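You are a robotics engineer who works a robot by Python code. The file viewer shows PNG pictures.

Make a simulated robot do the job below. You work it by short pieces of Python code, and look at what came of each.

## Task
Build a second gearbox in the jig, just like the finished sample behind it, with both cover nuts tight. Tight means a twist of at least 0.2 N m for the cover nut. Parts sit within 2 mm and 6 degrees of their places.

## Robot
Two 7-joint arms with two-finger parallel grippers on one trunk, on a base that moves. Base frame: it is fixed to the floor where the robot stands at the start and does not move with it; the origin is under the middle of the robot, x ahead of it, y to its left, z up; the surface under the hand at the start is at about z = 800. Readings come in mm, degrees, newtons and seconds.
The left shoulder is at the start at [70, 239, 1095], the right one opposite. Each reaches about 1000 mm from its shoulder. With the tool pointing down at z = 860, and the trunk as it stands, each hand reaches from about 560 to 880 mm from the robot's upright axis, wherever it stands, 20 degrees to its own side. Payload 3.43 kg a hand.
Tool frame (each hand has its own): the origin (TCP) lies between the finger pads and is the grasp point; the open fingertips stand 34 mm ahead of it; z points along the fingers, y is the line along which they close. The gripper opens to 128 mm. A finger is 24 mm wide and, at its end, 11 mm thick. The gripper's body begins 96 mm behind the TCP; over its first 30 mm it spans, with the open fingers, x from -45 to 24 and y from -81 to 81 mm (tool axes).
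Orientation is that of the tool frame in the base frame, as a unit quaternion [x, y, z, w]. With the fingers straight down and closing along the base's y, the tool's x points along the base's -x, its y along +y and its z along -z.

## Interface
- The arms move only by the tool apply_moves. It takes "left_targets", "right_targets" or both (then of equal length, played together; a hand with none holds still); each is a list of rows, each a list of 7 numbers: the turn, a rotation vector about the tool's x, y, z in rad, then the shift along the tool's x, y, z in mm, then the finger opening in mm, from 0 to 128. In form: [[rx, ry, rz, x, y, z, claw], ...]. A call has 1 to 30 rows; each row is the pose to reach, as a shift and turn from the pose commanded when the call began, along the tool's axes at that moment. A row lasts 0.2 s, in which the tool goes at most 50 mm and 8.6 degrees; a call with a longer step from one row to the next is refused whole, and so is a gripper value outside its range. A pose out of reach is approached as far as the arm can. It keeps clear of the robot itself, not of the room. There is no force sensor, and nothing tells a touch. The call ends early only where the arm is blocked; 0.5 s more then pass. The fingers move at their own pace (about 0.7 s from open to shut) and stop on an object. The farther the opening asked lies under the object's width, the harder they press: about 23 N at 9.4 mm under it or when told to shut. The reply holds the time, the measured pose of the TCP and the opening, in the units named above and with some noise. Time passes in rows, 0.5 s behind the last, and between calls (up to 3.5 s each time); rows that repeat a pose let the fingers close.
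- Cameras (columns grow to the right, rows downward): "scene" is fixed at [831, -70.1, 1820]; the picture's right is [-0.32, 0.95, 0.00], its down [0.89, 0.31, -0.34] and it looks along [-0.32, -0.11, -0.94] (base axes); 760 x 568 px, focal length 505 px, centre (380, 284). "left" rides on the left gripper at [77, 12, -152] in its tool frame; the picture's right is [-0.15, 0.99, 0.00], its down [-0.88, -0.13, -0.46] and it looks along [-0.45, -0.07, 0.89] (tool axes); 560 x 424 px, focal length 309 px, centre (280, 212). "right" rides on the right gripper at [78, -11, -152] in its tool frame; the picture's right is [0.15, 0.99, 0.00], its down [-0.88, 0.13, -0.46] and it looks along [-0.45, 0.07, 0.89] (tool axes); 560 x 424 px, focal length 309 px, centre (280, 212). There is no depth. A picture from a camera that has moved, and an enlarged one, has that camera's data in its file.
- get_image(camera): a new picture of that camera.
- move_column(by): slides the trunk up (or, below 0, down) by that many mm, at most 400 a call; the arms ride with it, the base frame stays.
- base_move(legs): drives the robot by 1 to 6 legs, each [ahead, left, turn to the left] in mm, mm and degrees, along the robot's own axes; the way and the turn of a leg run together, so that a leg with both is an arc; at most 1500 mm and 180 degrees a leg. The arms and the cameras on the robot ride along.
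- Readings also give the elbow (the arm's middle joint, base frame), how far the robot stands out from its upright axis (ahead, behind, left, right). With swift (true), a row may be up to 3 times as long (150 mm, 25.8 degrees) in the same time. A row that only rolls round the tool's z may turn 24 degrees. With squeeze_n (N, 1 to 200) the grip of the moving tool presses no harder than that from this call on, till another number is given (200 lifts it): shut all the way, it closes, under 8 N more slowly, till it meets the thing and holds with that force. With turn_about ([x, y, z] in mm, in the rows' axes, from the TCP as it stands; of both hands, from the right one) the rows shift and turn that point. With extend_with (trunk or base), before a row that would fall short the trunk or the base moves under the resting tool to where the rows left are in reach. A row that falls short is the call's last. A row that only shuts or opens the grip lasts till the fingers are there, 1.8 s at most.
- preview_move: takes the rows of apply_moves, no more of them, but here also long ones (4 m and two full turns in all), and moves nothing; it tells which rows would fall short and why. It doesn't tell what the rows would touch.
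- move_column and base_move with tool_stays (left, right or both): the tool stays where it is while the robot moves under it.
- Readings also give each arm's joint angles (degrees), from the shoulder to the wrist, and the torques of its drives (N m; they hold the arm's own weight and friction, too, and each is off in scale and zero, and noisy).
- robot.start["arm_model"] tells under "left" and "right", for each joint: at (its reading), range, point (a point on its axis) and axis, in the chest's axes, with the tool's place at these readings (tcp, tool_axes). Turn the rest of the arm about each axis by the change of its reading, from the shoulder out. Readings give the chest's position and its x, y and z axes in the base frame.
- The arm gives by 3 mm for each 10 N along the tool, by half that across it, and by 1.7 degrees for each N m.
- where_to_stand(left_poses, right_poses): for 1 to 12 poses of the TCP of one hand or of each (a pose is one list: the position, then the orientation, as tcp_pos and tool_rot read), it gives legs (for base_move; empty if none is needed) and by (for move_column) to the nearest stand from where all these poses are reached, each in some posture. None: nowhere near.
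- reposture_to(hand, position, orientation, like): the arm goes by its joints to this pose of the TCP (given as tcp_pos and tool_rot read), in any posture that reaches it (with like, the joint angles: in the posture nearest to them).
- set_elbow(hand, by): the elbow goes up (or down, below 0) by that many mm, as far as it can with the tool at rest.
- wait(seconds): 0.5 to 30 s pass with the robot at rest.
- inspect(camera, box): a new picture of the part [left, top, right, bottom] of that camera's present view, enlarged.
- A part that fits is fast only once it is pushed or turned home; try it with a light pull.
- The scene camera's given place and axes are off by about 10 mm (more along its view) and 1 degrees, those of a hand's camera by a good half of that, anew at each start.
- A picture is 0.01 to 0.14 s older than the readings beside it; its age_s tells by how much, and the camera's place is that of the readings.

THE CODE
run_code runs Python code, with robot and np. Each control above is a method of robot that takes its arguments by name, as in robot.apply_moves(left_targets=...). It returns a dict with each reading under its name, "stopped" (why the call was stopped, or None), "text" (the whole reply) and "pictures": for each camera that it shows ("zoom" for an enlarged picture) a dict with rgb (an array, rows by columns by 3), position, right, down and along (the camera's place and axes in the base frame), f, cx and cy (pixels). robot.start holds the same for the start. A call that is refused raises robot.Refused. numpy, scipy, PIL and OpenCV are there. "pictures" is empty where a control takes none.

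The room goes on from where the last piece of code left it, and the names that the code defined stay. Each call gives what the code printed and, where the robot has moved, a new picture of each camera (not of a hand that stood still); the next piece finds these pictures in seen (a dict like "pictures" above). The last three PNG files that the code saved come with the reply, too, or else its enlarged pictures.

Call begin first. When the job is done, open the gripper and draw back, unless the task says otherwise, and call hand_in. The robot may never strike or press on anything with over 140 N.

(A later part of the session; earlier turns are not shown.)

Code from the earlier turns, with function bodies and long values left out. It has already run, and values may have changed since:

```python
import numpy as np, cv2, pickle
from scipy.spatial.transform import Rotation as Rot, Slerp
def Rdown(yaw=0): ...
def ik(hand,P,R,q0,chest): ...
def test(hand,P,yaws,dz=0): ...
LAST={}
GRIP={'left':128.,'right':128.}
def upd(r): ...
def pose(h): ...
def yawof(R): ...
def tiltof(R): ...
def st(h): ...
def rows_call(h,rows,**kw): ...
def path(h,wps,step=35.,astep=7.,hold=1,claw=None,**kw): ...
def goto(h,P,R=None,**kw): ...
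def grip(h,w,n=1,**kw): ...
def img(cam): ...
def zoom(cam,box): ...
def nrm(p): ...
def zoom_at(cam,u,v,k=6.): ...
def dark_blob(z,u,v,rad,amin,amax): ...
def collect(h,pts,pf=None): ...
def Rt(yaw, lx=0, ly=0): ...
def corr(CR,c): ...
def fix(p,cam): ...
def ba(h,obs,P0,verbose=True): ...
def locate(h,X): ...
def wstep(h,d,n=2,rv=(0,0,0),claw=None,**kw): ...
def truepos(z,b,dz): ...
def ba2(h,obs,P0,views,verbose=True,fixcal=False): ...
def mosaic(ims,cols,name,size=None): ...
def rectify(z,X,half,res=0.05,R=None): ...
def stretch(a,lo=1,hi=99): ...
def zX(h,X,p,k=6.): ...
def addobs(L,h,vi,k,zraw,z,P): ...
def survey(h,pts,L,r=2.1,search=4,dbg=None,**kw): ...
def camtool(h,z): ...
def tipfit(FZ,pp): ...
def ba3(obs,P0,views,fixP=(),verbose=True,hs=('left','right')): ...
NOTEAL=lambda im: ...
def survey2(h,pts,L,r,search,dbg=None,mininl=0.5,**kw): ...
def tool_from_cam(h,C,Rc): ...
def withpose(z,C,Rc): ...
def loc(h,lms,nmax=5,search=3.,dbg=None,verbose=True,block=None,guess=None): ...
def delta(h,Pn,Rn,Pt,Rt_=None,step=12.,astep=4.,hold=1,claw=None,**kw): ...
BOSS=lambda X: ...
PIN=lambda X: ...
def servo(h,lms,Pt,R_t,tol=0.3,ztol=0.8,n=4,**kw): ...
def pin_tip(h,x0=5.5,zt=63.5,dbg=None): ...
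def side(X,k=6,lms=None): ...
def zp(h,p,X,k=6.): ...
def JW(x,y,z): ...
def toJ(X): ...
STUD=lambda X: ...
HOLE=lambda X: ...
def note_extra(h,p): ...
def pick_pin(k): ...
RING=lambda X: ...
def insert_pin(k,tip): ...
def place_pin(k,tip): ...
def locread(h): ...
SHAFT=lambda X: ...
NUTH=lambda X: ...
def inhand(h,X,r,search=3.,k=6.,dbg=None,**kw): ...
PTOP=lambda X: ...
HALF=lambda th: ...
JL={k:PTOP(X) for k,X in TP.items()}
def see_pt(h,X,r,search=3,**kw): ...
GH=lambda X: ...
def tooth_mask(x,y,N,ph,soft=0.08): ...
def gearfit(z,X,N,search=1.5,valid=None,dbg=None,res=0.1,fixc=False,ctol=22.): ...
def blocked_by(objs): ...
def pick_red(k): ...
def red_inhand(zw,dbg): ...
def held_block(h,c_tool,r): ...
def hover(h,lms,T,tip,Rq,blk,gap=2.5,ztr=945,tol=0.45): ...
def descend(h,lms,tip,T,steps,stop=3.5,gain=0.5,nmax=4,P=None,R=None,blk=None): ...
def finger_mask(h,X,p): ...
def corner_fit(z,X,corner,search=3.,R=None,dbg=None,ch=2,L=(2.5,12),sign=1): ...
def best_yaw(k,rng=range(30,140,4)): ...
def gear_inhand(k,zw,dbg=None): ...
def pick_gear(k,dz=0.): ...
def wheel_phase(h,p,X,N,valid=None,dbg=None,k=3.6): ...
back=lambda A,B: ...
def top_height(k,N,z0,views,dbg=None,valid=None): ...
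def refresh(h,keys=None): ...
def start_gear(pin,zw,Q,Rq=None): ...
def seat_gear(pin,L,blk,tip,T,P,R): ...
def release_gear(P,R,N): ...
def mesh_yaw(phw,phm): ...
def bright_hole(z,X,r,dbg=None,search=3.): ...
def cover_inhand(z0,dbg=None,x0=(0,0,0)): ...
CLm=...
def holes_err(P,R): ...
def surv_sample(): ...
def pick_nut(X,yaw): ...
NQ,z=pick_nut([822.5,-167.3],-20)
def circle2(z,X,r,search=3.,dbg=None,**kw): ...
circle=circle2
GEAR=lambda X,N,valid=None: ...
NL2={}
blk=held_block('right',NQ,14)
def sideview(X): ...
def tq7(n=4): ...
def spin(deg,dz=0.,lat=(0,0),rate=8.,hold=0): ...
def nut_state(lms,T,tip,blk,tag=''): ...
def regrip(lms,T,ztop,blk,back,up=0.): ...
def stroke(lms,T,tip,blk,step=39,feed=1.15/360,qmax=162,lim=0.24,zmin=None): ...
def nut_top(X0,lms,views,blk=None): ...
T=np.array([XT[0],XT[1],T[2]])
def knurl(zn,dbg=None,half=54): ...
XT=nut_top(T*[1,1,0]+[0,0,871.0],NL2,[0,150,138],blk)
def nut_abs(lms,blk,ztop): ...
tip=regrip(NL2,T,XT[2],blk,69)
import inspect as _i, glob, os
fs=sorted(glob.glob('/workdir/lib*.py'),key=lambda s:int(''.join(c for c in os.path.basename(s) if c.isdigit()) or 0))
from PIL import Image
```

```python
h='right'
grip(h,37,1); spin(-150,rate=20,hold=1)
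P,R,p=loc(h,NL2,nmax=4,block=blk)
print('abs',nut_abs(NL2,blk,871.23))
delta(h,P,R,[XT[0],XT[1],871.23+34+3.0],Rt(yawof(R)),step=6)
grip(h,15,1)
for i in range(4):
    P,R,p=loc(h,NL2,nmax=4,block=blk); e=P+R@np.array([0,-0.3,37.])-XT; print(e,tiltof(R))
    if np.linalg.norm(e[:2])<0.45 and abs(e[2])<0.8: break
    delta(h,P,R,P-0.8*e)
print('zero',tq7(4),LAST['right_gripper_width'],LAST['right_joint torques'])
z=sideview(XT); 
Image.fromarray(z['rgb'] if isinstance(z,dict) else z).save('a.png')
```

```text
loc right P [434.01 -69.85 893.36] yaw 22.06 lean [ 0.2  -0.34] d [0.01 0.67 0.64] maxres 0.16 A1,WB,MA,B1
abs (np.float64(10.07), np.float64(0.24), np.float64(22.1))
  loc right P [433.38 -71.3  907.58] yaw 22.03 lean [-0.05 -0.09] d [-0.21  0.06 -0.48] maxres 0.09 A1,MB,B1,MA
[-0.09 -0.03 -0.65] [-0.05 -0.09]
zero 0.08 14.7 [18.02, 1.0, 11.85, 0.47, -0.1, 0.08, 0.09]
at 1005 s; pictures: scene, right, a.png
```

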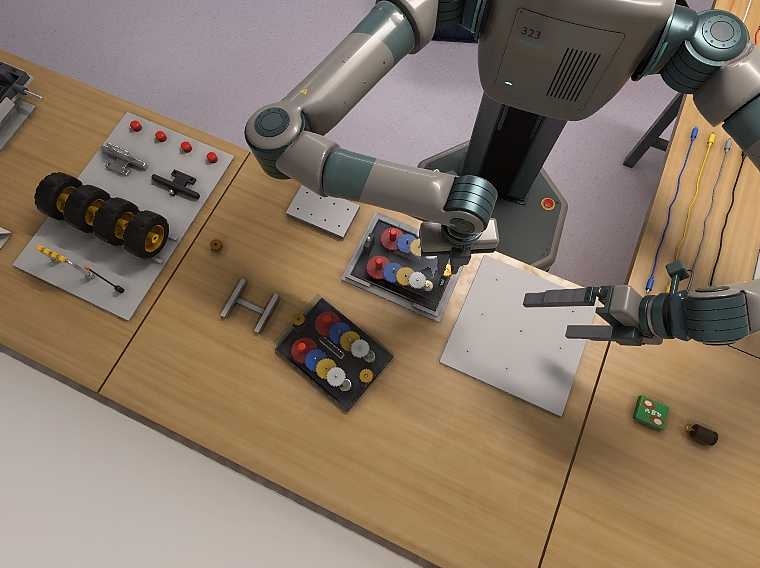

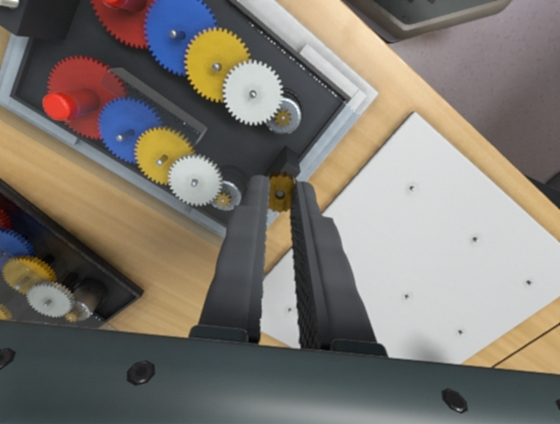

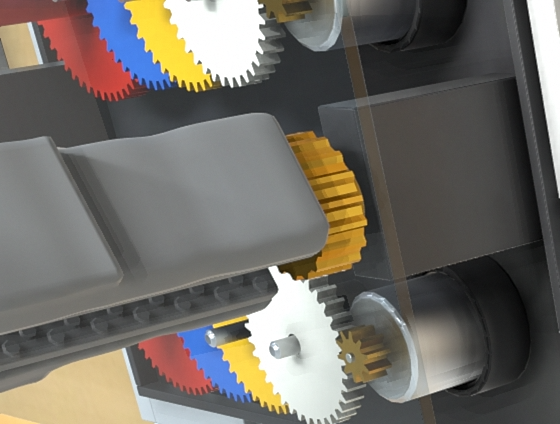

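```python
def pstate(lms,XT,blk,tag=''):
    import io,contextlib
    buf=io.StringIO()
    with contextlib.redirect_stdout(buf): P,R,p=loc('right',lms,nmax=4,block=blk,verbose=False)
    e=P+R@np.array([0,-0.3,34.])-XT
    print(tag,'yaw %.1f'%yawof(R),'e',e,'lean',tiltof(R),'weak' if buf.getvalue() else '','read z',LAST['right_tcp_pos'][2],'tq',LAST['right_joint torques'],'w',LAST['right_gripper_width'])
    return P,R,e
tot=0
for d in (3,3,3,3):
    spin(0,-d,hold=1); tot+=d; P,R,e=pstate(NL2,XT,blk,str(tot))
    if np.linalg.norm(e[:2])>1.6 or e[2]<-3: break
z=sideview(XT); Image.fromarray(z['rgb'] if isinstance(z,dict) else z).save('a.png')
```

```text
3 yaw 22.0 e [-0.03  0.15 -0.33] lean [-0.1  -0.05]  read z 905.6 tq [17.84, 0.45, 11.6, 0.3, -0.13, 0.03, 0.09] w 14.7
6 yaw 22.0 e [-0.09  0.19 -0.26] lean [0.08 0.01]  read z 905.5 tq [15.39, 1.08, 8.86, 1.18, 0.42, -0.22, 0.08] w 15.0
9 yaw 22.0 e [-0.11  0.19 -0.27] lean [0.19 0.04]  read z 905.5 tq [13.34, 0.57, 6.03, 0.88, 0.49, -0.43, 0.07] w 15.0
12 yaw 22.0 e [-0.09  0.25 -0.44] lean [ 0.27 -0.04]  read z 905.5 tq [11.3, 1.57, 2.68, 0.73, 0.15, -0.17, 0.02] w 15.0
at 1008 s; pictures: scene, a.png
```

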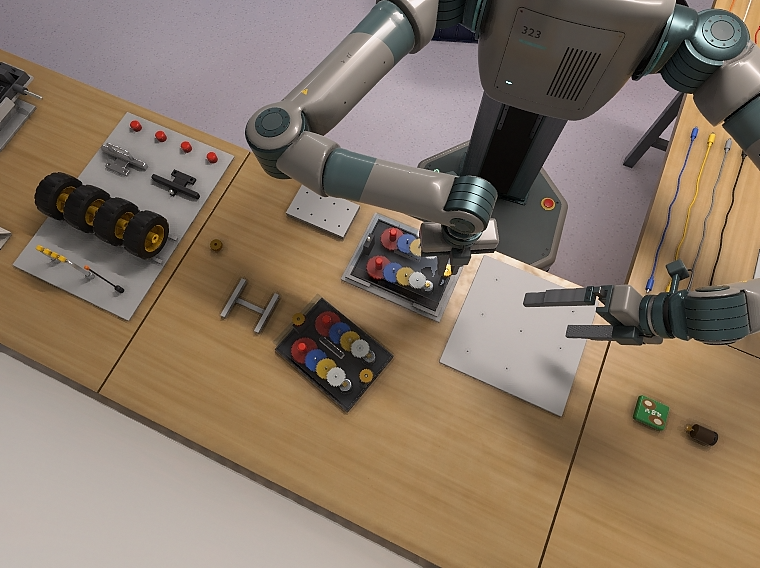

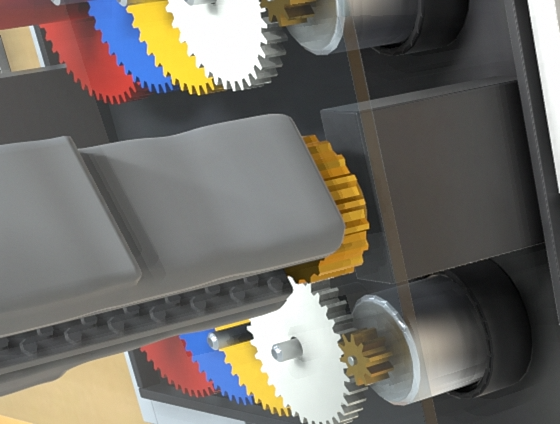

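```python
def kn2(lms,blk,half=22):
    import io,contextlib
    with contextlib.redirect_stdout(io.StringIO()): P,R,p=loc('right',lms,nmax=3,block=blk,verbose=False)
    ph,amp,Q=knurl(P[2]-XT[2],half=half)
    return round(float(ph),2),round(float(amp),2),round(float(yawof(R)),2),np.round(Q[:2],2)
print(kn2(NL2,blk,20))
for k in range(2):
    spin(8,0,rate=1.0); P,R,e=pstate(NL2,XT,blk); print(kn2(NL2,blk,20))
z=sideview(XT); Image.fromarray(z['rgb'] if isinstance(z,dict) else z).save('a.png')
dbg=[]; knurl(34,dbg); Image.fromarray(dbg[0]).save('b.png')
```

```text
(-8.12, 0.2, 22.03, array([ 0.13, -0.46]))
 yaw 14.4 e [-0.24 -0.02 -0.31] lean [ 0.24 -0.04]  read z 905.5 tq [10.59, -0.61, 2.1, 0.86, -0.04, -0.85, 0.31] w 14.6
(4.5, 0.22, 14.37, array([-0.1 , -0.26]))
 yaw 6.5 e [-0.31  0.32 -0.46] lean [ 0.01 -0.18]  read z 905.5 tq [11.39, 2.12, 2.91, 0.64, -0.12, -0.32, 0.35] w 14.7
(-3.47, 0.23, 6.49, array([-0.13, -0.56]))
at 1011 s; pictures: scene, right, a.png, b.png
```

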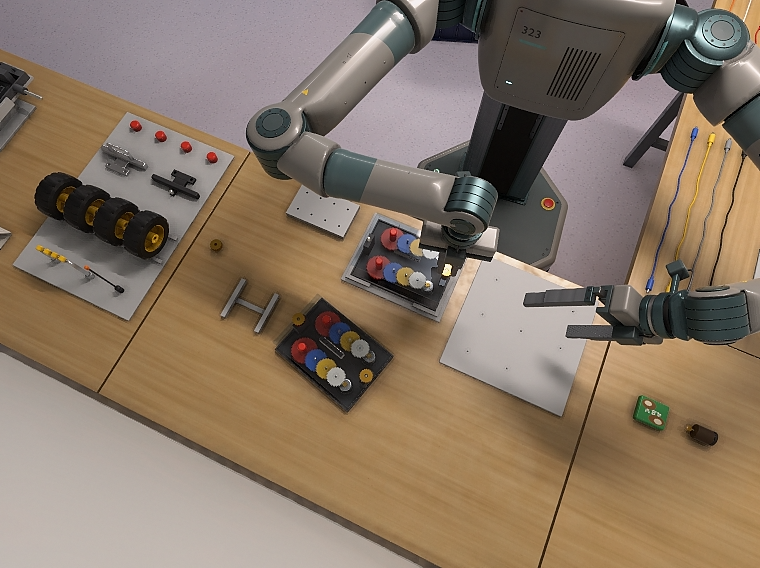

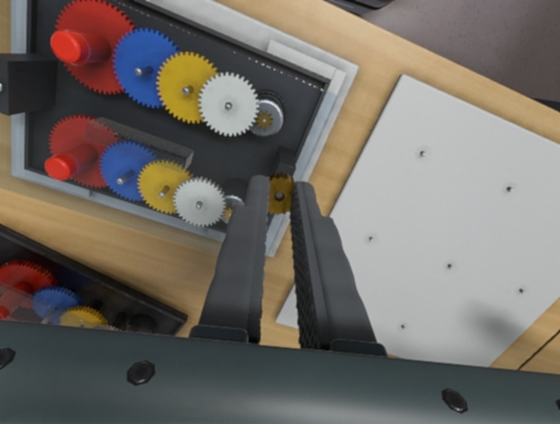

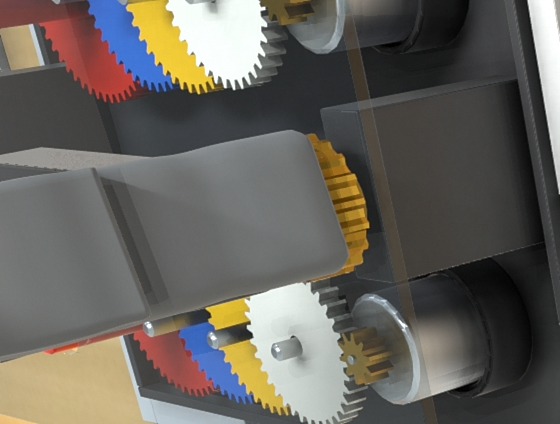

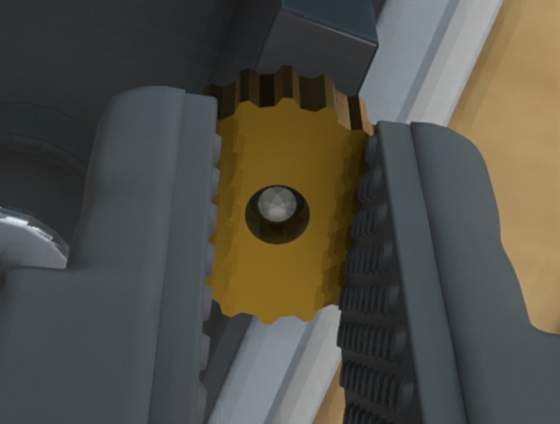

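```python
for d in (3,3):
    spin(0,-d,hold=1); P,R,e=pstate(NL2,XT,blk)
print(kn2(NL2,blk,20))
for k in range(4):
    spin(8,0,rate=1.0); P,R,e=pstate(NL2,XT,blk); print(kn2(NL2,blk,20))
    if np.linalg.norm(e[:2])>1.6 or LAST['right_joint torques'][6]>0.6: break
dbg=[]; knurl(34,dbg); Image.fromarray(dbg[0]).save('b.png')
```

```text
yaw 6.4 e [-0.37  0.3  -0.45] lean [ 0.32 -0.09]  read z 905.5 tq [9.32, 1.27, -0.2, 0.43, 0.07, -0.3, 0.24] w 14.7
 yaw 6.4 e [-0.36  0.29 -0.46] lean [ 0.37 -0.08]  read z 905.4 tq [7.13, 0.5, -3.02, 0.3, -0.03, -0.47, 0.27] w 14.7
(-3.56, 0.22, 6.4, array([-0.1 , -0.56]))
 yaw -1.2 e [ 0.21  0.28 -0.6 ] lean [ 0.16 -0.19]  read z 905.4 tq [7.24, 1.27, -3.52, 1.11, 0.68, -0.55, 0.4] w 14.9
(-6.31, 0.24, -1.2, array([ 0.41, -0.49]))
 yaw -9.3 e [ 1.   -0.09 -0.54] lean [ 0.44 -0.19]  read z 904.2 tq [7.18, 1.21, -3.48, 1.35, 0.71, -0.61, 0.41] w 15.0
(8.77, 0.24, -9.39, array([ 1.11, -0.33]))
 yaw -17.1 e [ 1.5  -0.49 -0.4 ] lean [ 0.2  -0.15]  read z 904.9 tq [6.85, -2.23, -2.81, 1.65, 1.35, -1.58, 0.49] w 15.0
(4.66, 0.25, -17.12, array([ 1.73, -0.19]))
 yaw -25.2 e [ 2.1  -1.44 -0.19] lean [ 0.27 -0.08]  read z 904.6 tq [5.32, -2.37, -4.03, 2.32, 2.14, -1.64, 0.46] w 14.7
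(-2.47, 0.25, -25.22, array([2.61, 0.18]))
at 1020 s; pictures: scene, right, b.png
```

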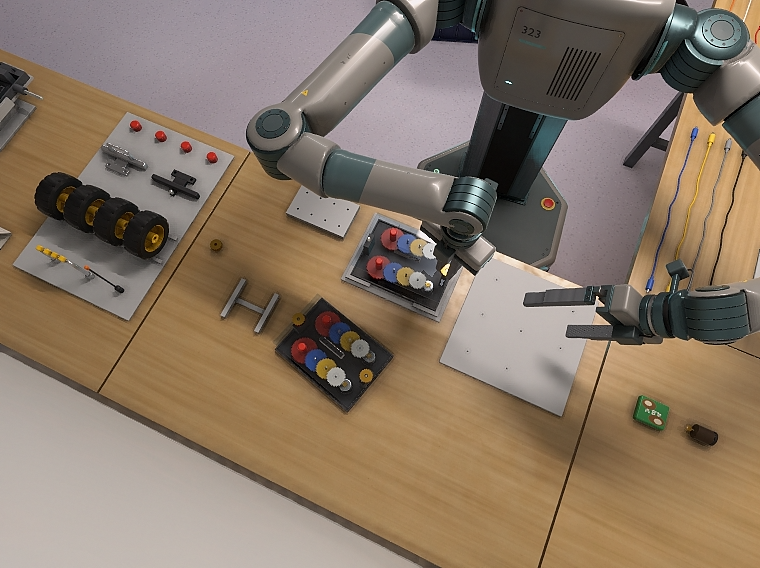

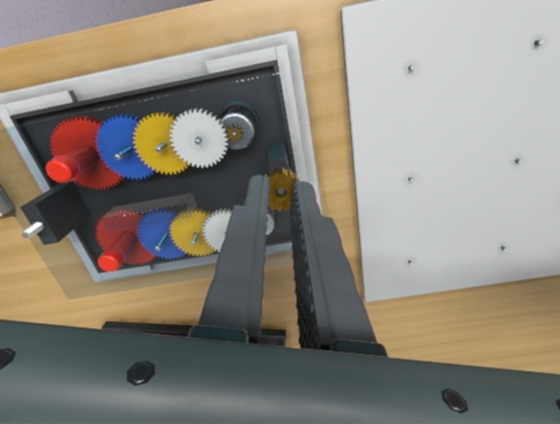

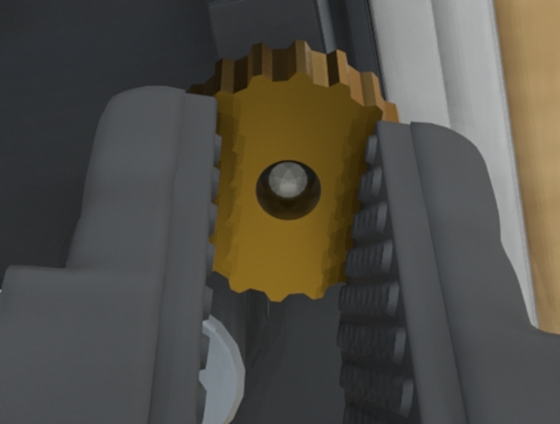

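```python
spin(0,8,hold=0,rate=8) if False else rows_call(h,[[0,0,0,0,0,-d,15] for d in (3,6,9,12,15,18,21,24,24)])
grip(h,40,1)
P,R,e=pstate(NL2,XT,blk); print('abs',nut_abs(NL2,blk,871.23))
P,R,p=loc(h,NL2,nmax=5,block=blk)
delta(h,P,R,[P[0],P[1],950],Rt(0),step=12)
print(locread(h)[0]); P,R,p=loc(h,NL2,nmax=6,block=blk)
for k,v in NL2.items(): print(k,v)
print(CLm); print(JL.keys())
z=sideview(XT); Image.fromarray(z['rgb'] if isinstance(z,dict) else z).save('a.png')
```

```text
yaw -25.9 e [-0.31 -1.4   8.48] lean [-0.25  0.  ]  read z 914.6 tq [17.78, 1.88, 11.69, 0.42, -0.11, 0.01, 0.04] w 39.9
abs (np.float64(17.22), np.float64(0.26), np.float64(-25.9))
  loc right P [433.49 -72.8  913.71] yaw -25.85 lean [-0.25  0.03] d [-0.12  0.33 -0.34] maxres 0.09 A1,MB,B1,MA,WA
[433.59 -71.18 949.71]
  loc right P [433.16 -71.48 949.46] yaw -0.21 lean [0.23 0.06] d [-0.41 -0.36 -0.25] maxres 0.11 A1,MA,B1,WA
A1 (array([ 386.68, -167.71,  851.66]), 2.01, {'sign': 0, 'tol': 0.3})
B1 (array([ 458.39, -175.68,  851.51]), 2.01, {'sign': 0, 'tol': 0.3})
MA (array([395.61, -91.17, 848.39]), 0.93, {'sign': -1, 'ch': 2, 'tol': 0.3})
MB (array([466.45, -99.41, 848.51]), 0.93, {'sign': -1, 'ch': 2, 'tol': 0.3})
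WA (array([ 392.55, -114.77,  846.4 ]), 0.0, {'gear': 36, 'valid': None})
WB (array([ 463.75, -122.51,  846.4 ]), 0.0, {'gear': 36, 'valid': None})
{'S1': (array([ 414.61, -244.35,  868.35]), 2.0, {'sign': 0, 'tol': 0.3}), 'A1': (array([ 386.92, -167.74,  851.66]), 2.01, {'sign': 0, 'tol': 0.3}), 'B1': (array([ 458.4 , -175.68,  851.51]), 2.01, {'sign': 0, 'tol': 0.3}), 'MA': (array([395.78, -91.07, 848.39]), 1.03, {'sign': -1, 'ch': 2, 'tol': 0.3}), 'MB': (array([466.44, -99.42, 848.51]), 1.03, {'sign': -1, 'ch': 2, 'tol': 0.3})}
dict_keys(['A1', 'B1', 'MB', 'MA', 'pA', 'pB', 'S1', 'S2'])
at 1025 s; pictures: scene, right, a.png
```

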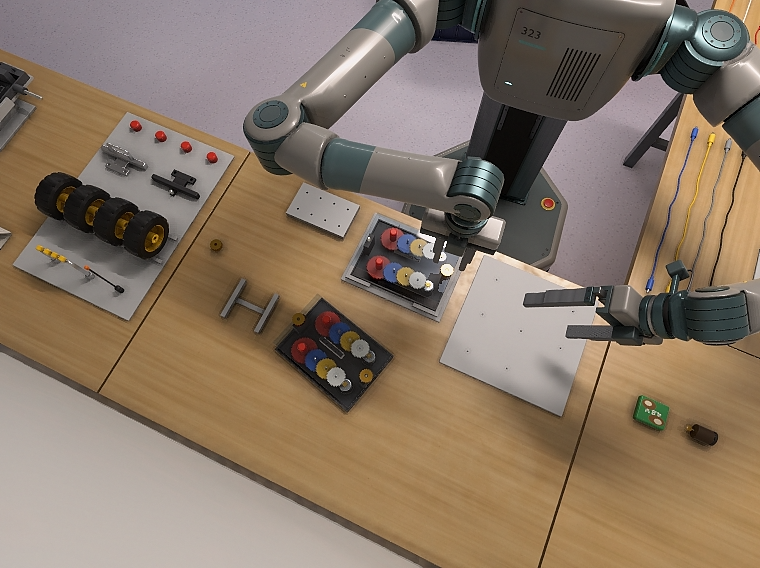

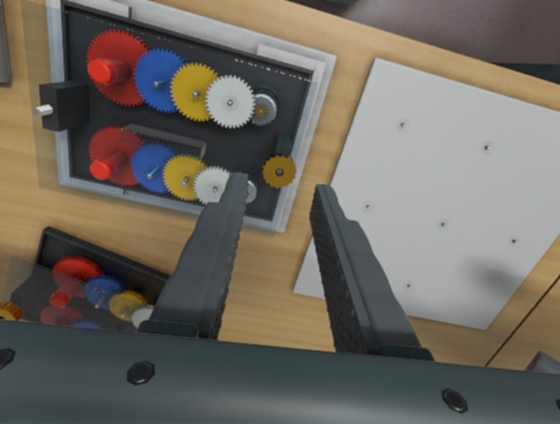

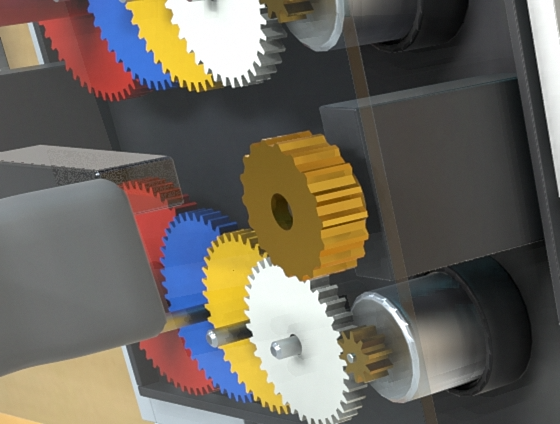

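```python
XT2=XT.copy(); blk2=blk
S1p=np.array([414.2,-244.35,868.35])
goto(h,[S1p[0],S1p[1],950],Rt(0),step=30,claw=60)
goto(h,[S1p[0],S1p[1],925],Rt(0),step=15)
print(st(h))
dbg=[]
L0=dict(NL2); L0['pA']=JL['pA']; L0['pB']=JL['pB']; L0['S1']=STUD(S1p)
P,R,p=loc(h,L0,nmax=8,dbg=dbg)
for k,X,r,kw in [('S1',S1p,2.0,dict(sign=0,tol=.3))]:
    z=zp(h,p,X,6); print(k,circle(z,X,r,3,**kw))
G={}
for nm,x,y,zz,N in [('RA',-36,0,827.2,52),('RB',36,0,827.2,52),('BA',-36,33,833.6,44),('BB',36,33,833.6,44)]:
    X=JW(x,y,zz); z=zp(h,p,X,3.5); 
    try: print(nm,X,gearfit(z,X,N,search=2.,dbg=dbg,res=0.12))
    except Exception as ex: print(nm,ex)
print(JL['pA'],JL['pB'])
Image.fromarray(mosaic(dbg)).save('a.png') if not isinstance(mosaic(dbg),Image.Image) and mosaic(dbg) is not None else None
```

```text
right P [ 416.1 -244.7  924.6] yaw 0.2 lean [ 0.   -0.23] w 59.7 q [83.7, 50.2, -73.6, 124.1, -87.0, 102.0, -106.9] stop None
None
  loc right P [ 414.78 -244.11  924.6 ] yaw 0.24 lean [-0.21 -0.2 ] d [-0.88  0.54 -0.4 ] maxres 0.18 A1,pB,pA,MB,S1,MA,WA,WB,-pA
S1 (array([ 414.22, -244.39,  868.35]), np.float64(1.9817788015588234), np.float64(0.6907622221880849), np.float64(1.0))
RA [ 383.21 -200.65  827.2 ] (array([ 382.76, -200.88,  827.2 ]), np.float64(0.012103599591945515), np.float64(0.12747502738217373))
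RB [ 454.77 -208.54  827.2 ] (array([ 454.33, -208.79,  827.2 ]), np.float64(0.08666185261960403), np.float64(0.13536624718219625))
BA [ 386.82 -167.85  833.6 ] (array([ 386.34, -165.93,  833.6 ]), np.float64(0.09148297041003234), np.float64(0.1434389314515499))
BB [ 458.39 -175.74  833.6 ] (array([ 459.84, -174.19,  833.6 ]), np.float64(0.07082986031837726), np.float64(0.3018021862072748))
(array([ 323.67, -262.47,  805.  ]), 0.0, {'corner': (1, 1)}) (array([ 498.55, -281.83,  805.  ]), 0.0, {'corner': (-1, 1)})
Traceback (most recent call last):
  File "code119", line 17, in <module>
    Image.fromarray(mosaic(dbg)).save('a.png') if not isinstance(mosaic(dbg),Image.Image) and mosaic(dbg) is not None else None
                                                                 ~~~~~~^^^^^
TypeError: mosaic() missing 2 required positional arguments: 'cols' and 'name'
at 1027 s; pictures: scene, right, 4644_zoom.png, 4645_zoom.png, 4646_zoom.png
```

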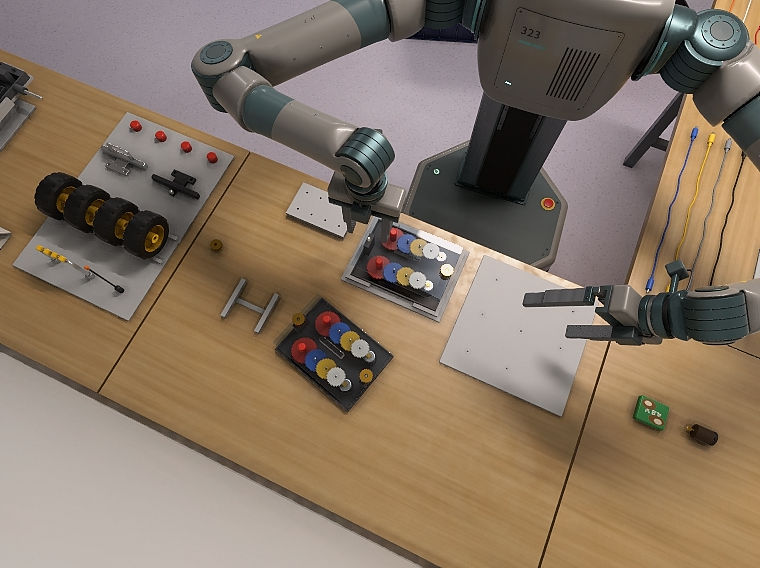

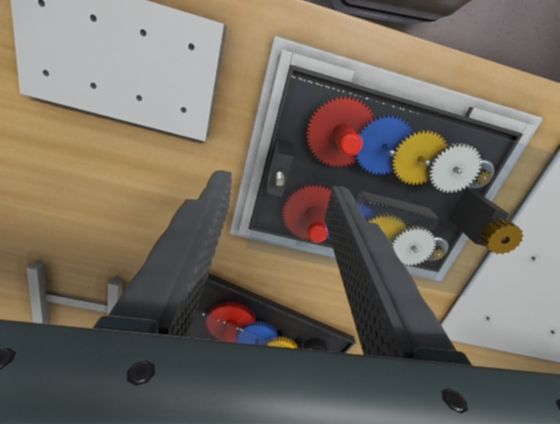

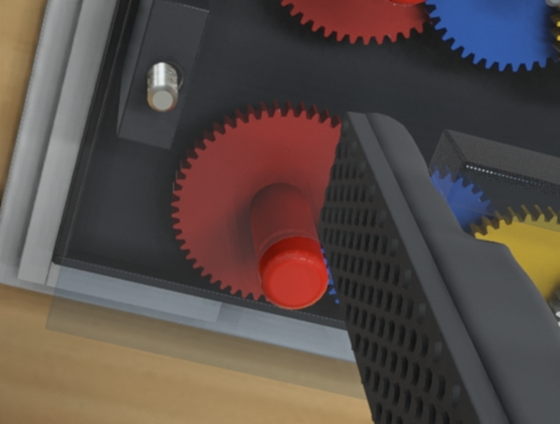

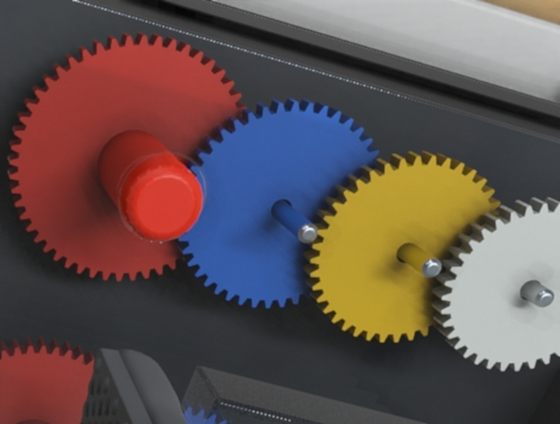

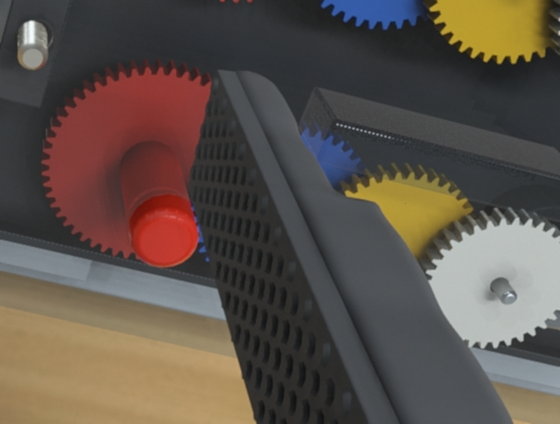

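```python
vred=lambda A,B:(B<12)
obsL={}
L1={k:NL2[k] for k in ['A1','B1','WA','WB','MA','MB']}; L1['S1']=STUD(np.array([414.22,-244.39,868.35]))
cand1={'RA':GEAR(np.array([382.76,-200.88,827.2]),52,vred),'RB':GEAR(np.array([454.33,-208.79,827.2]),52,vred),'pA':JL['pA'],'pB':JL['pB'],'S1':L1['S1']}
grip(h,90,1); dbg=[]
for yw in (0,-50,50):
    if yw: spin(yawof(pose(h)[1])-yw,rate=15,hold=1)
    P,R,p=loc(h,L1,nmax=7)
    for k,(X,r,kw) in cand1.items():
        if not finger_mask(h,X,p): continue
        z=zp(h,p,X,4 if 'gear' in kw else 6); Q,rr,sc,inl=circle(z,X,r,3.,dbg=dbg,**kw); print('   ',k,Q,'%.2f %.2f %.2f'%(rr,sc,inl)); obsL.setdefault(k,[]).append((Q,inl))
mosaic(dbg,5,'a.png')
```

```text
loc right P [ 414.83 -244.59  924.89] yaw 0.25 lean [-0.31  0.19] d [-0.94  0.96 -0.03] maxres 0.18 A1,S1,MA,WA
    RA [ 382.84 -200.96  827.2 ] 0.00 0.98 1.00
    RB [ 454.39 -208.83  827.2 ] 0.00 0.96 1.00
    pA [ 324.37 -262.29  805.  ] 0.00 13.55 1.00
    pB [ 499.01 -281.85  805.  ] 0.00 9.12 1.00
    S1 [ 414.27 -244.37  868.35] 1.99 0.72 1.00
  loc right P [ 414.67 -243.68  925.71] yaw -49.97 lean [-0.16  0.23] d [ 0.48 -0.54 -0.11] maxres 0.11 A1,MB,S1!,B1,WA!,WB
    RA [ 383.   -201.07  827.2 ] 0.00 0.98 1.00
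    RB [ 454.46 -208.87  827.2 ] 0.00 0.92 1.00
    pA [ 324.57 -262.5   805.  ] 0.00 13.28 1.00
    pB [ 499.28 -281.83  805.  ] 0.00 8.02 1.00
    S1 [ 414.8  -244.54  868.35] 2.13 0.28 0.44
  loc right P [ 414.42 -242.4   926.28] yaw 49.68 lean [-0.16 -0.07] d [-0.3   0.42  0.46] maxres 0.19 B1,S1,MB,WB
    RA [ 382.68 -200.93  827.2 ] 0.00 0.98 1.00
    RB [ 454.28 -208.92  827.2 ] 0.00 0.99 1.00
    pA [ 324.13 -262.33  805.  ] 0.00 7.71 1.00
    pB [ 498.83 -281.89  805.  ] 0.00 6.19 1.00
    S1 [ 414.25 -244.41  868.35] 1.99 0.51 1.00
Traceback (most recent call last):
  File "code121", line 12, in <module>
    mosaic(dbg,5,'a.png')
    ~~~~~~^^^^^^^^^^^^^^^
ValueError: all the input array dimensions except for the concatenation axis must match exactly, but along dimension 0, the array at index 0 has size 535 and the array at index 2 has size 201
at 1032 s; pictures: scene, right, 4680_zoom.png, 4681_zoom.png, 4682_zoom.png
```

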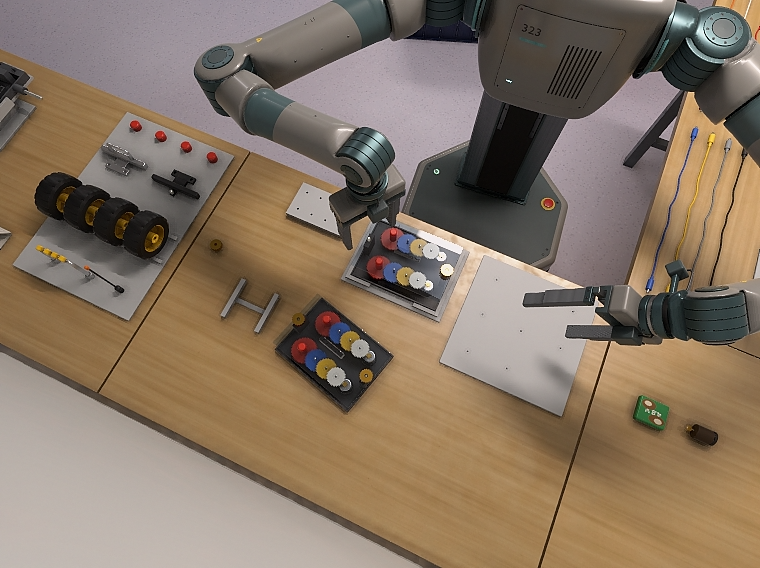

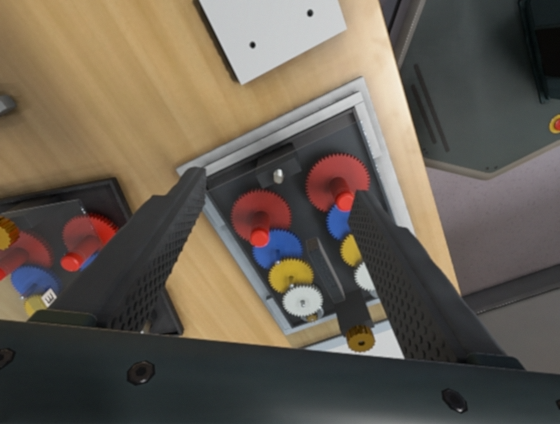

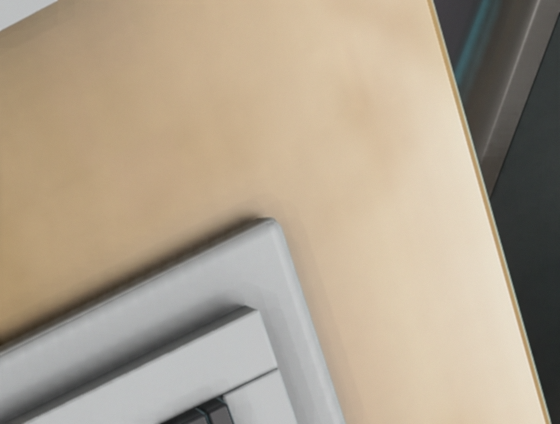

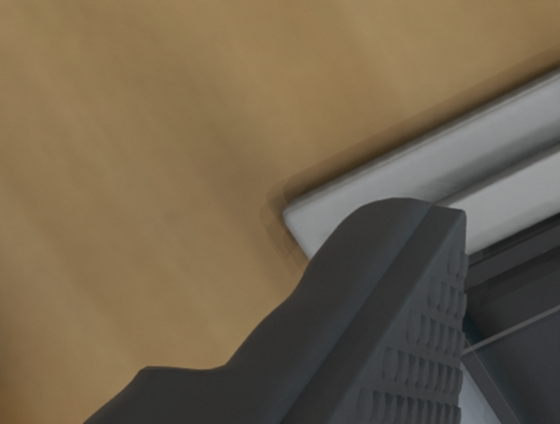

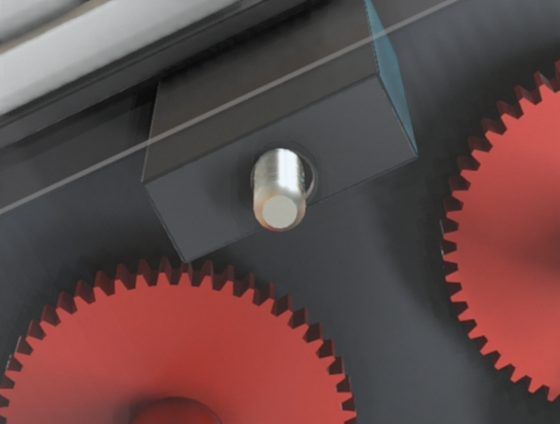

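```python
NL1={k:NL2[k] for k in ['A1','B1','WA','WB']}
NL1['RA']=GEAR(np.array([382.84,-200.97,827.2]),52,vred); NL1['RB']=GEAR(np.array([454.38,-208.87,827.2]),52,vred)
NL1['pA']=(np.array([324.35,-262.35,805.]),0.,JL['pA'][2]); NL1['pB']=(np.array([499.0,-281.86,805.]),0.,JL['pB'][2])
T=np.array([414.26,-244.39,868.35])
grip(h,40,1)
P,R=pose(h); goto(h,[P[0],P[1],950],Rt(0),step=20)
NQ,z=pick_nut([512.3,-564.2],-30)
Image.fromarray(z['rgb']).save('a.png'); st(h)
```

```text
[ 513.88 -565.17  866.39] [ 512.85 -565.15  814.9 ] 1.0 [ -1.02   0.02 -28.09]
[ 513.94 -564.81  838.44] [ 513.09 -564.21  814.9 ] 1.0 [-0.85  0.6  -0.14]
[ 511.04 -565.2   838.9 ] [ 512.24 -565.14  814.9 ] 1.0 [ 1.2   0.06 -0.6 ]
[ 514.16 -563.6   838.55] [ 514.01 -564.72  814.9 ] 1.0 [-0.15 -1.12 -0.25]
[ 512.03 -564.94  837.93] [ 511.65 -564.37  814.9 ] 1.0 [-0.38  0.56  0.37]
width 24.0 [np.float64(837.9333226505514), np.float64(837.5862109946551)]
nut in hand [ 0.71 -0.32 22.86] 3.358464540393568 1.0
right P [ 512.4 -566.6  862.3] yaw -29.8 lean [0.2 0.3] w 24.0 q [76.3, 68.0, -74.4, 84.7, -95.2, 92.0, -134.5] stop None
at 1044 s; pictures: scene, right, a.png
```

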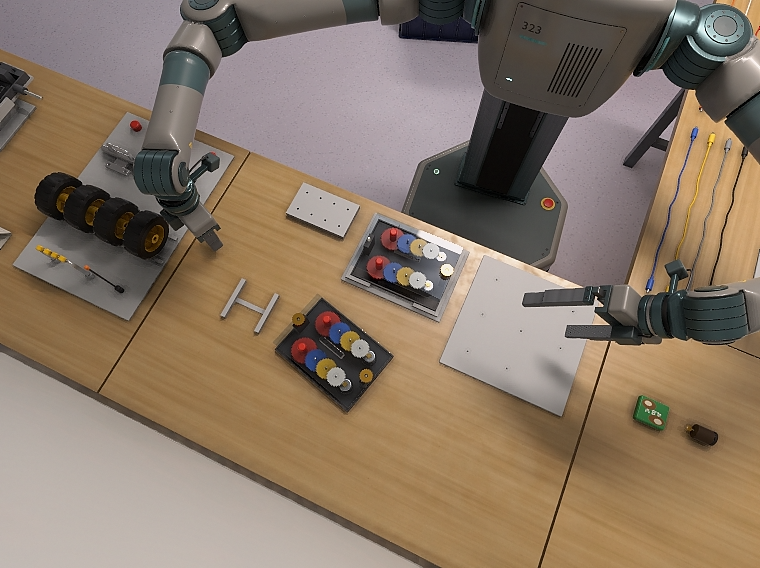

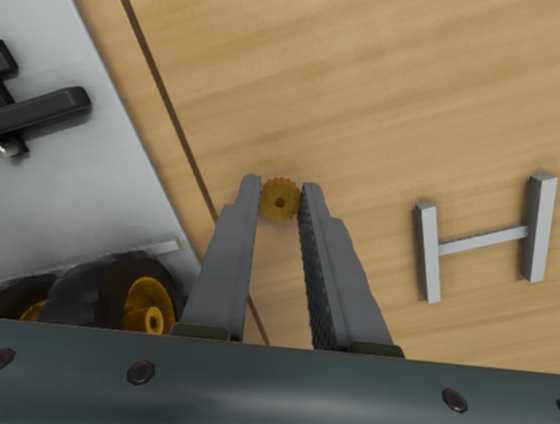

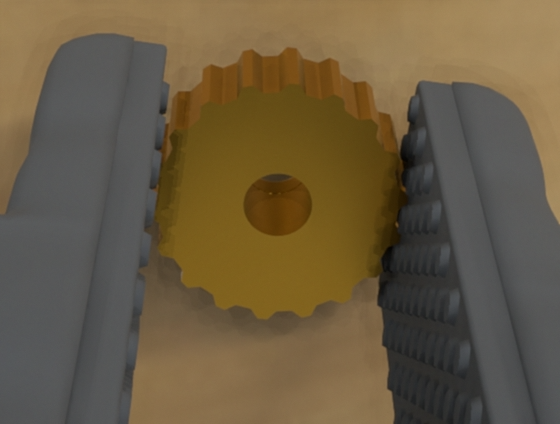

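```python
P,R=pose(h)
path(h,[([P[0],P[1],955],None),([T[0],T[1],955],Rt(0))],step=25)
goto(h,[T[0],T[1],950],Rt(40)); st(h)
Q,rr,sc,inl,z=inhand(h,NQ,3.36,sign=1,ch=1,tol=.5); print(Q,rr,inl)
if inl>0.7: NQ=Q
tip=NQ+[0,0,15]; blk=held_block(h,NQ+[0,0,7],16)
P,R,p,e=hover(h,NL1,T,tip,Rt(40),blk,gap=2.5,ztr=945); print(e); st(h)
```

```text
right P [ 413.7 -245.3  950.7] yaw 40.0 lean [-0.03 -0.25] w 24.0 q [81.1, 49.2, -67.5, 123.9, -86.2, 106.5, -146.2] stop None
[ 0.7  -0.32 22.86] 3.3595307770650065 0.9916666666666667
  loc right P [ 415.43 -243.35  919.66] yaw 39.89 lean [0.06 0.25] d [-0.32  1.19  1.11] maxres 0.18 A1,pB,pA,B1,WA,-pB
hover [0.14 0.13 1.81] [-0.24 -0.07 -0.02]
[0.14 0.13 1.81]
right P [ 414.8 -245.   908. ] yaw 40.1 lean [-0.05  0.47] w 24.0 q [81.1, 50.7, -74.0, 124.5, -89.6, 100.2, -147.2] stop None
at 1055 s; pictures: scene, right, 4736_zoom.png, 4737_zoom.png, 4738_zoom.png
```

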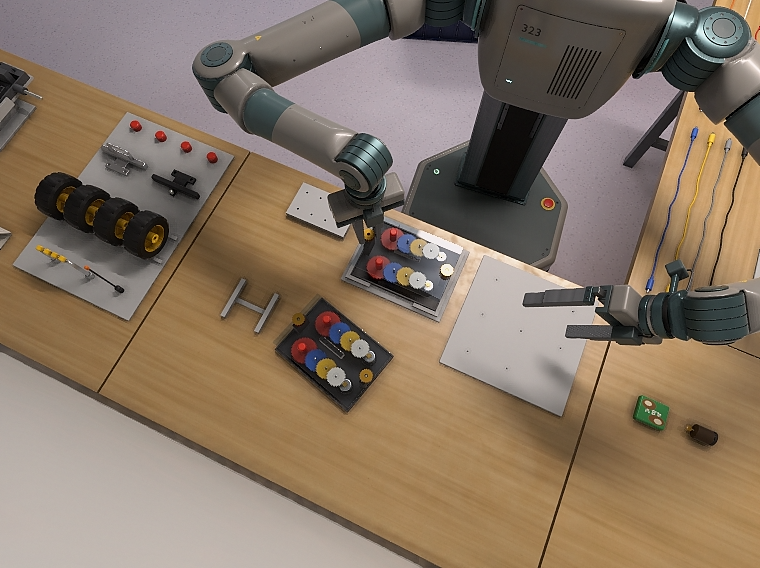

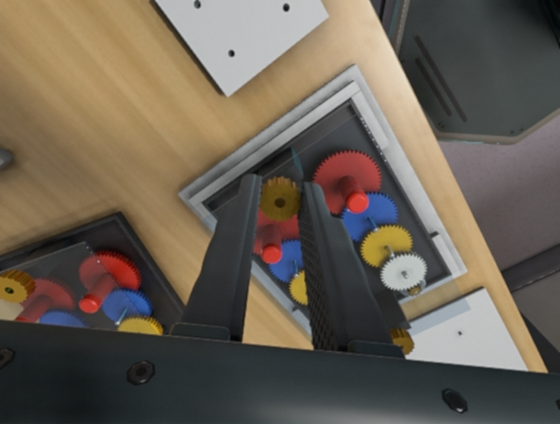

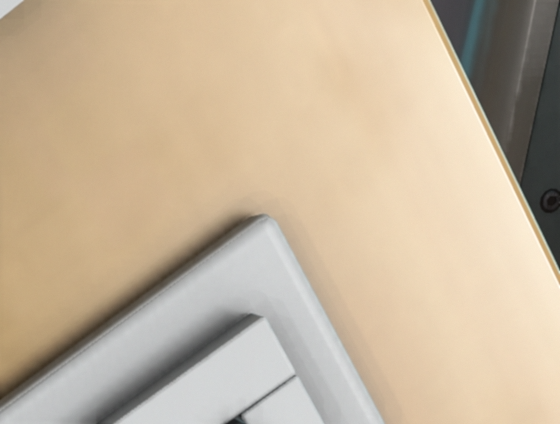

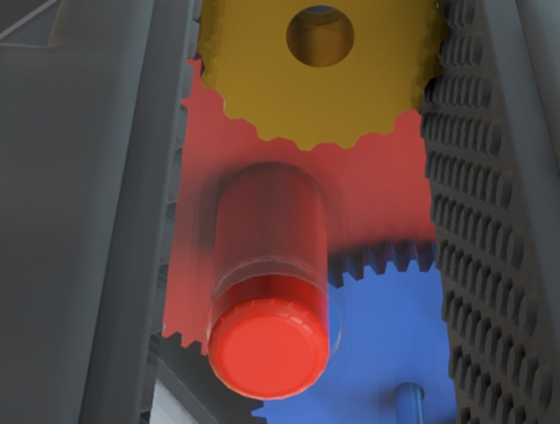

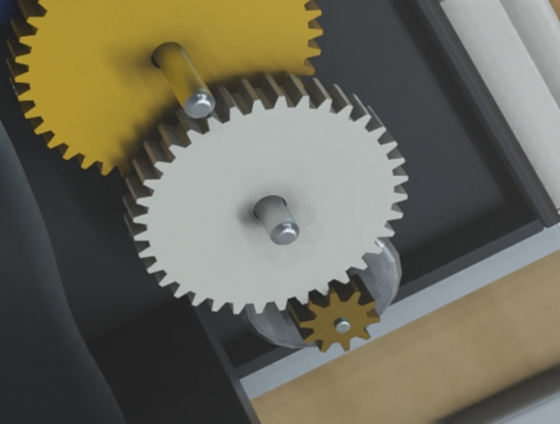

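```python
P,R,p,e,ok=nut_state(NL1,T,tip,blk,'start'); z0=e[2]; cmd=0
for d in (2,2,2,2,1.5,1.2,1.0):
    spin(0,-d,lat=-0.5*e[:2] if np.linalg.norm(e[:2])>0.25 else (0,0),hold=1); cmd+=d
    P,R,p,e,ok=nut_state(NL1,T,tip,blk,'%.1f'%cmd); lag=e[2]-(z0-cmd); print('   lag %.2f'%lag)
    if lag>1.6: break
Q,rr,sc,inl,z=inhand(h,NQ,3.36,sign=1,ch=1,tol=.5); print(Q,rr,inl); Image.fromarray(z['rgb']).save('a.png')
```

```text
start yaw 40.0 q7 -147.2 e [0.14 0.13] z 870.16  tq1 14.8 tq3 11.2 tq7 0.08 w 24.0
2.0 yaw 39.9 q7 -147.1 e [-0.32 -0.06] z 868.98  tq1 14.8 tq3 11.1 tq7 0.05 w 24.0
   lag 0.82
4.0 yaw 39.9 q7 -147.2 e [-0.28 -0.28] z 866.83  tq1 14.9 tq3 11.4 tq7 0.08 w 24.0
   lag 0.67
6.0 yaw 39.9 q7 -147.1 e [-0.57  0.13] z 865.95  tq1 14.8 tq3 11.0 tq7 0.11 w 24.0
   lag 1.79
[ 0.7  -0.32 22.86] 3.349433527801187 1.0
at 1056 s; pictures: scene, right, a.png
```

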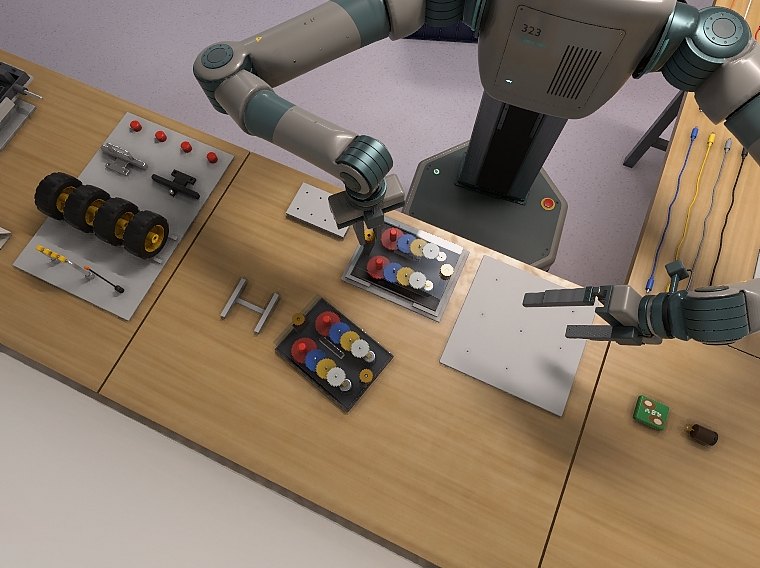

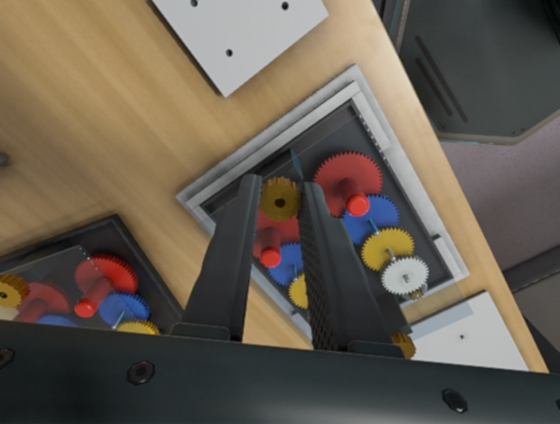

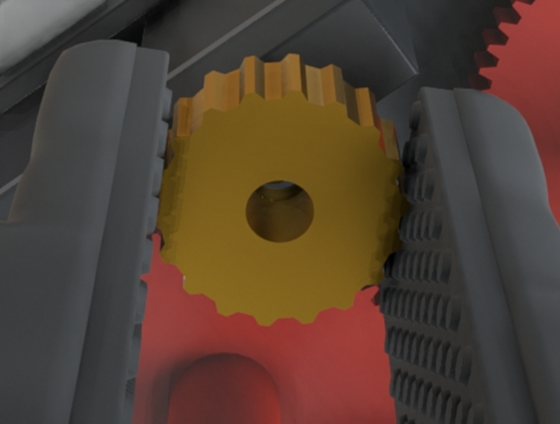

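```python
for d in (1.5,1.5,1.5,1.2,1.0):
    spin(0,-d,lat=-0.6*e[:2] if np.linalg.norm(e[:2])>0.25 else (0,0),hold=1); cmd+=d
    zprev=e[2]; P,R,p,e,ok=nut_state(NL1,T,tip,blk,'%.1f'%cmd); lag=e[2]-(z0-cmd); print('   lag %.2f'%lag)
    if lag>2.8 or (zprev-e[2]<0.3 and T[2]+e[2]<861.5): break
Q,rr,sc,inl,z=inhand(h,NQ,3.36,sign=1,ch=1,tol=.5); print(Q,rr,inl); Image.fromarray(z['rgb']).save('a.png')
```

```text
7.5 yaw 39.9 q7 -147.3 e [0.25 0.07] z 863.88  tq1 14.8 tq3 11.5 tq7 0.10 w 24.0
   lag 1.22
9.0 yaw 39.9 q7 -147.4 e [ 0.11 -0.21] z 862.88  tq1 14.9 tq3 11.2 tq7 0.06 w 24.0
   lag 1.72
10.5 yaw 39.8 q7 -147.3 e [-0.19 -0.15] z 860.86  tq1 14.8 tq3 10.9 tq7 0.10 w 24.0
   lag 1.20
11.7 yaw 39.8 q7 -147.3 e [-0.24 -0.18] z 860.92  tq1 13.7 tq3 10.4 tq7 0.07 w 24.0
   lag 2.46
[ 0.69 -0.34 22.86] 3.354644540166669 1.0
at 1058 s; pictures: scene, right, a.png
```

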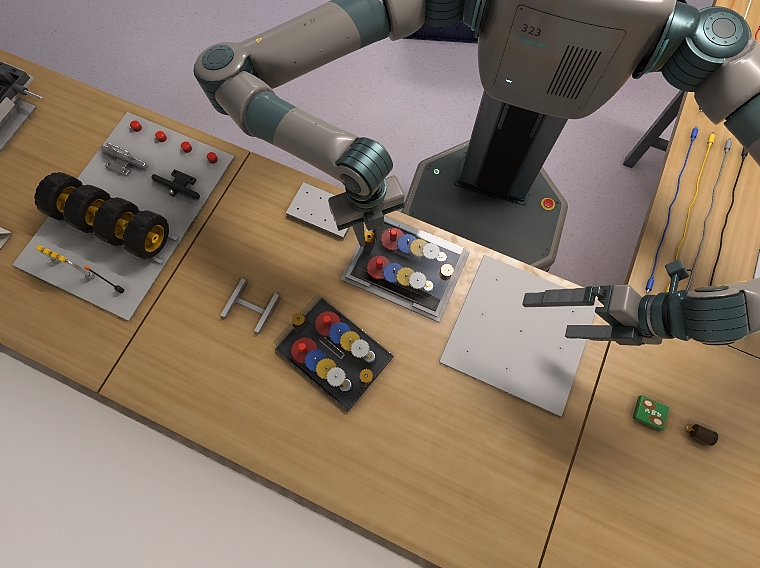

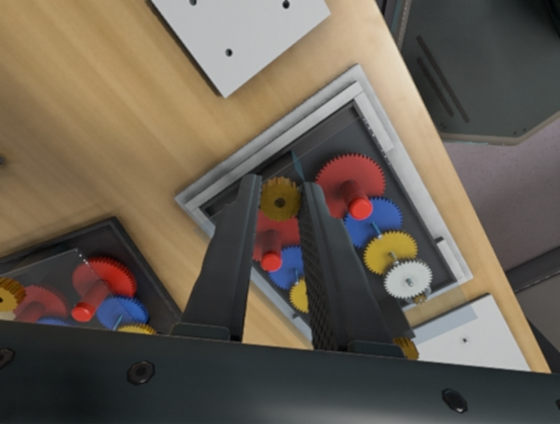

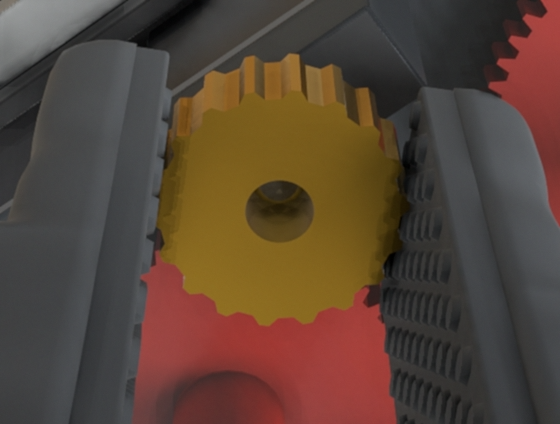

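```python
AX=[0.,0.,0.]
def spin(deg,dz=0.,lat=(0,0),rate=8.,hold=0):
    """clockwise (seen from above) by deg about AX; dz down is negative; lat in base x,y"""
    h='right'; P,R=pose(h); n=max(1,int(np.ceil(abs(deg)/rate))); s=R.T@np.array([lat[0],lat[1],0.]); s[2]=-dz; a=np.array(AX,float); rows=[]
    for i in range(n+hold):
        f=min(i+1,n)/n; Rz=Rot.from_rotvec([0,0,np.radians(deg)*f]).as_matrix()
        rows.append([0,0,np.radians(deg)*f]+list(s*f+a-Rz@a)+[GRIP[h]])
    return rows_call(h,rows)
AX=[0.7,0,0]
tot1,P,R,e=stroke(NL1,T,tip,blk,step=38,feed=1.1/360)
print(tot1)
Q,rr,sc,inl,z=inhand(h,NQ,3.36,sign=1,ch=1,tol=.5); print(Q,rr,inl); Image.fromarray(z['rgb']).save('a.png')
```

```text
38 yaw 2.0 q7 -109.4 e [-0.13  0.22] z 860.32  tq1 13.7 tq3 10.1 tq7 0.08 w 24.0
76 yaw -36.0 q7 -71.1 e [0.06 0.33] z 860.21  tq1 13.7 tq3 10.3 tq7 0.15 w 24.0
114 yaw -74.1 q7 -33.2 e [0.03 0.35] z 860.44  tq1 14.4 tq3 9.7 tq7 0.13 w 24.0
152 yaw -111.8 q7 4.4 e [0.3  0.38] z 860.44  tq1 13.8 tq3 10.4 tq7 0.17 w 24.0
190 yaw -149.8 q7 42.6 e [0.58 0.19] z 860.09  tq1 13.6 tq3 9.9 tq7 0.14 w 24.0
228 yaw 172.3 q7 80.6 e [0.47 0.08] z 859.53  tq1 12.9 tq3 9.3 tq7 0.16 w 24.0
266 yaw 134.3 q7 118.6 e [0.51 0.14] z 859.05  tq1 13.7 tq3 10.0 tq7 0.14 w 24.0
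304 yaw 96.3 q7 156.9 e [0.31 0.55] z 859.10  tq1 13.8 tq3 9.8 tq7 0.13 w 24.0
304
[ 0.65 -0.38 22.86] 3.3414303407333876 0.8916666666666667
at 1070 s; pictures: scene, right, a.png
```

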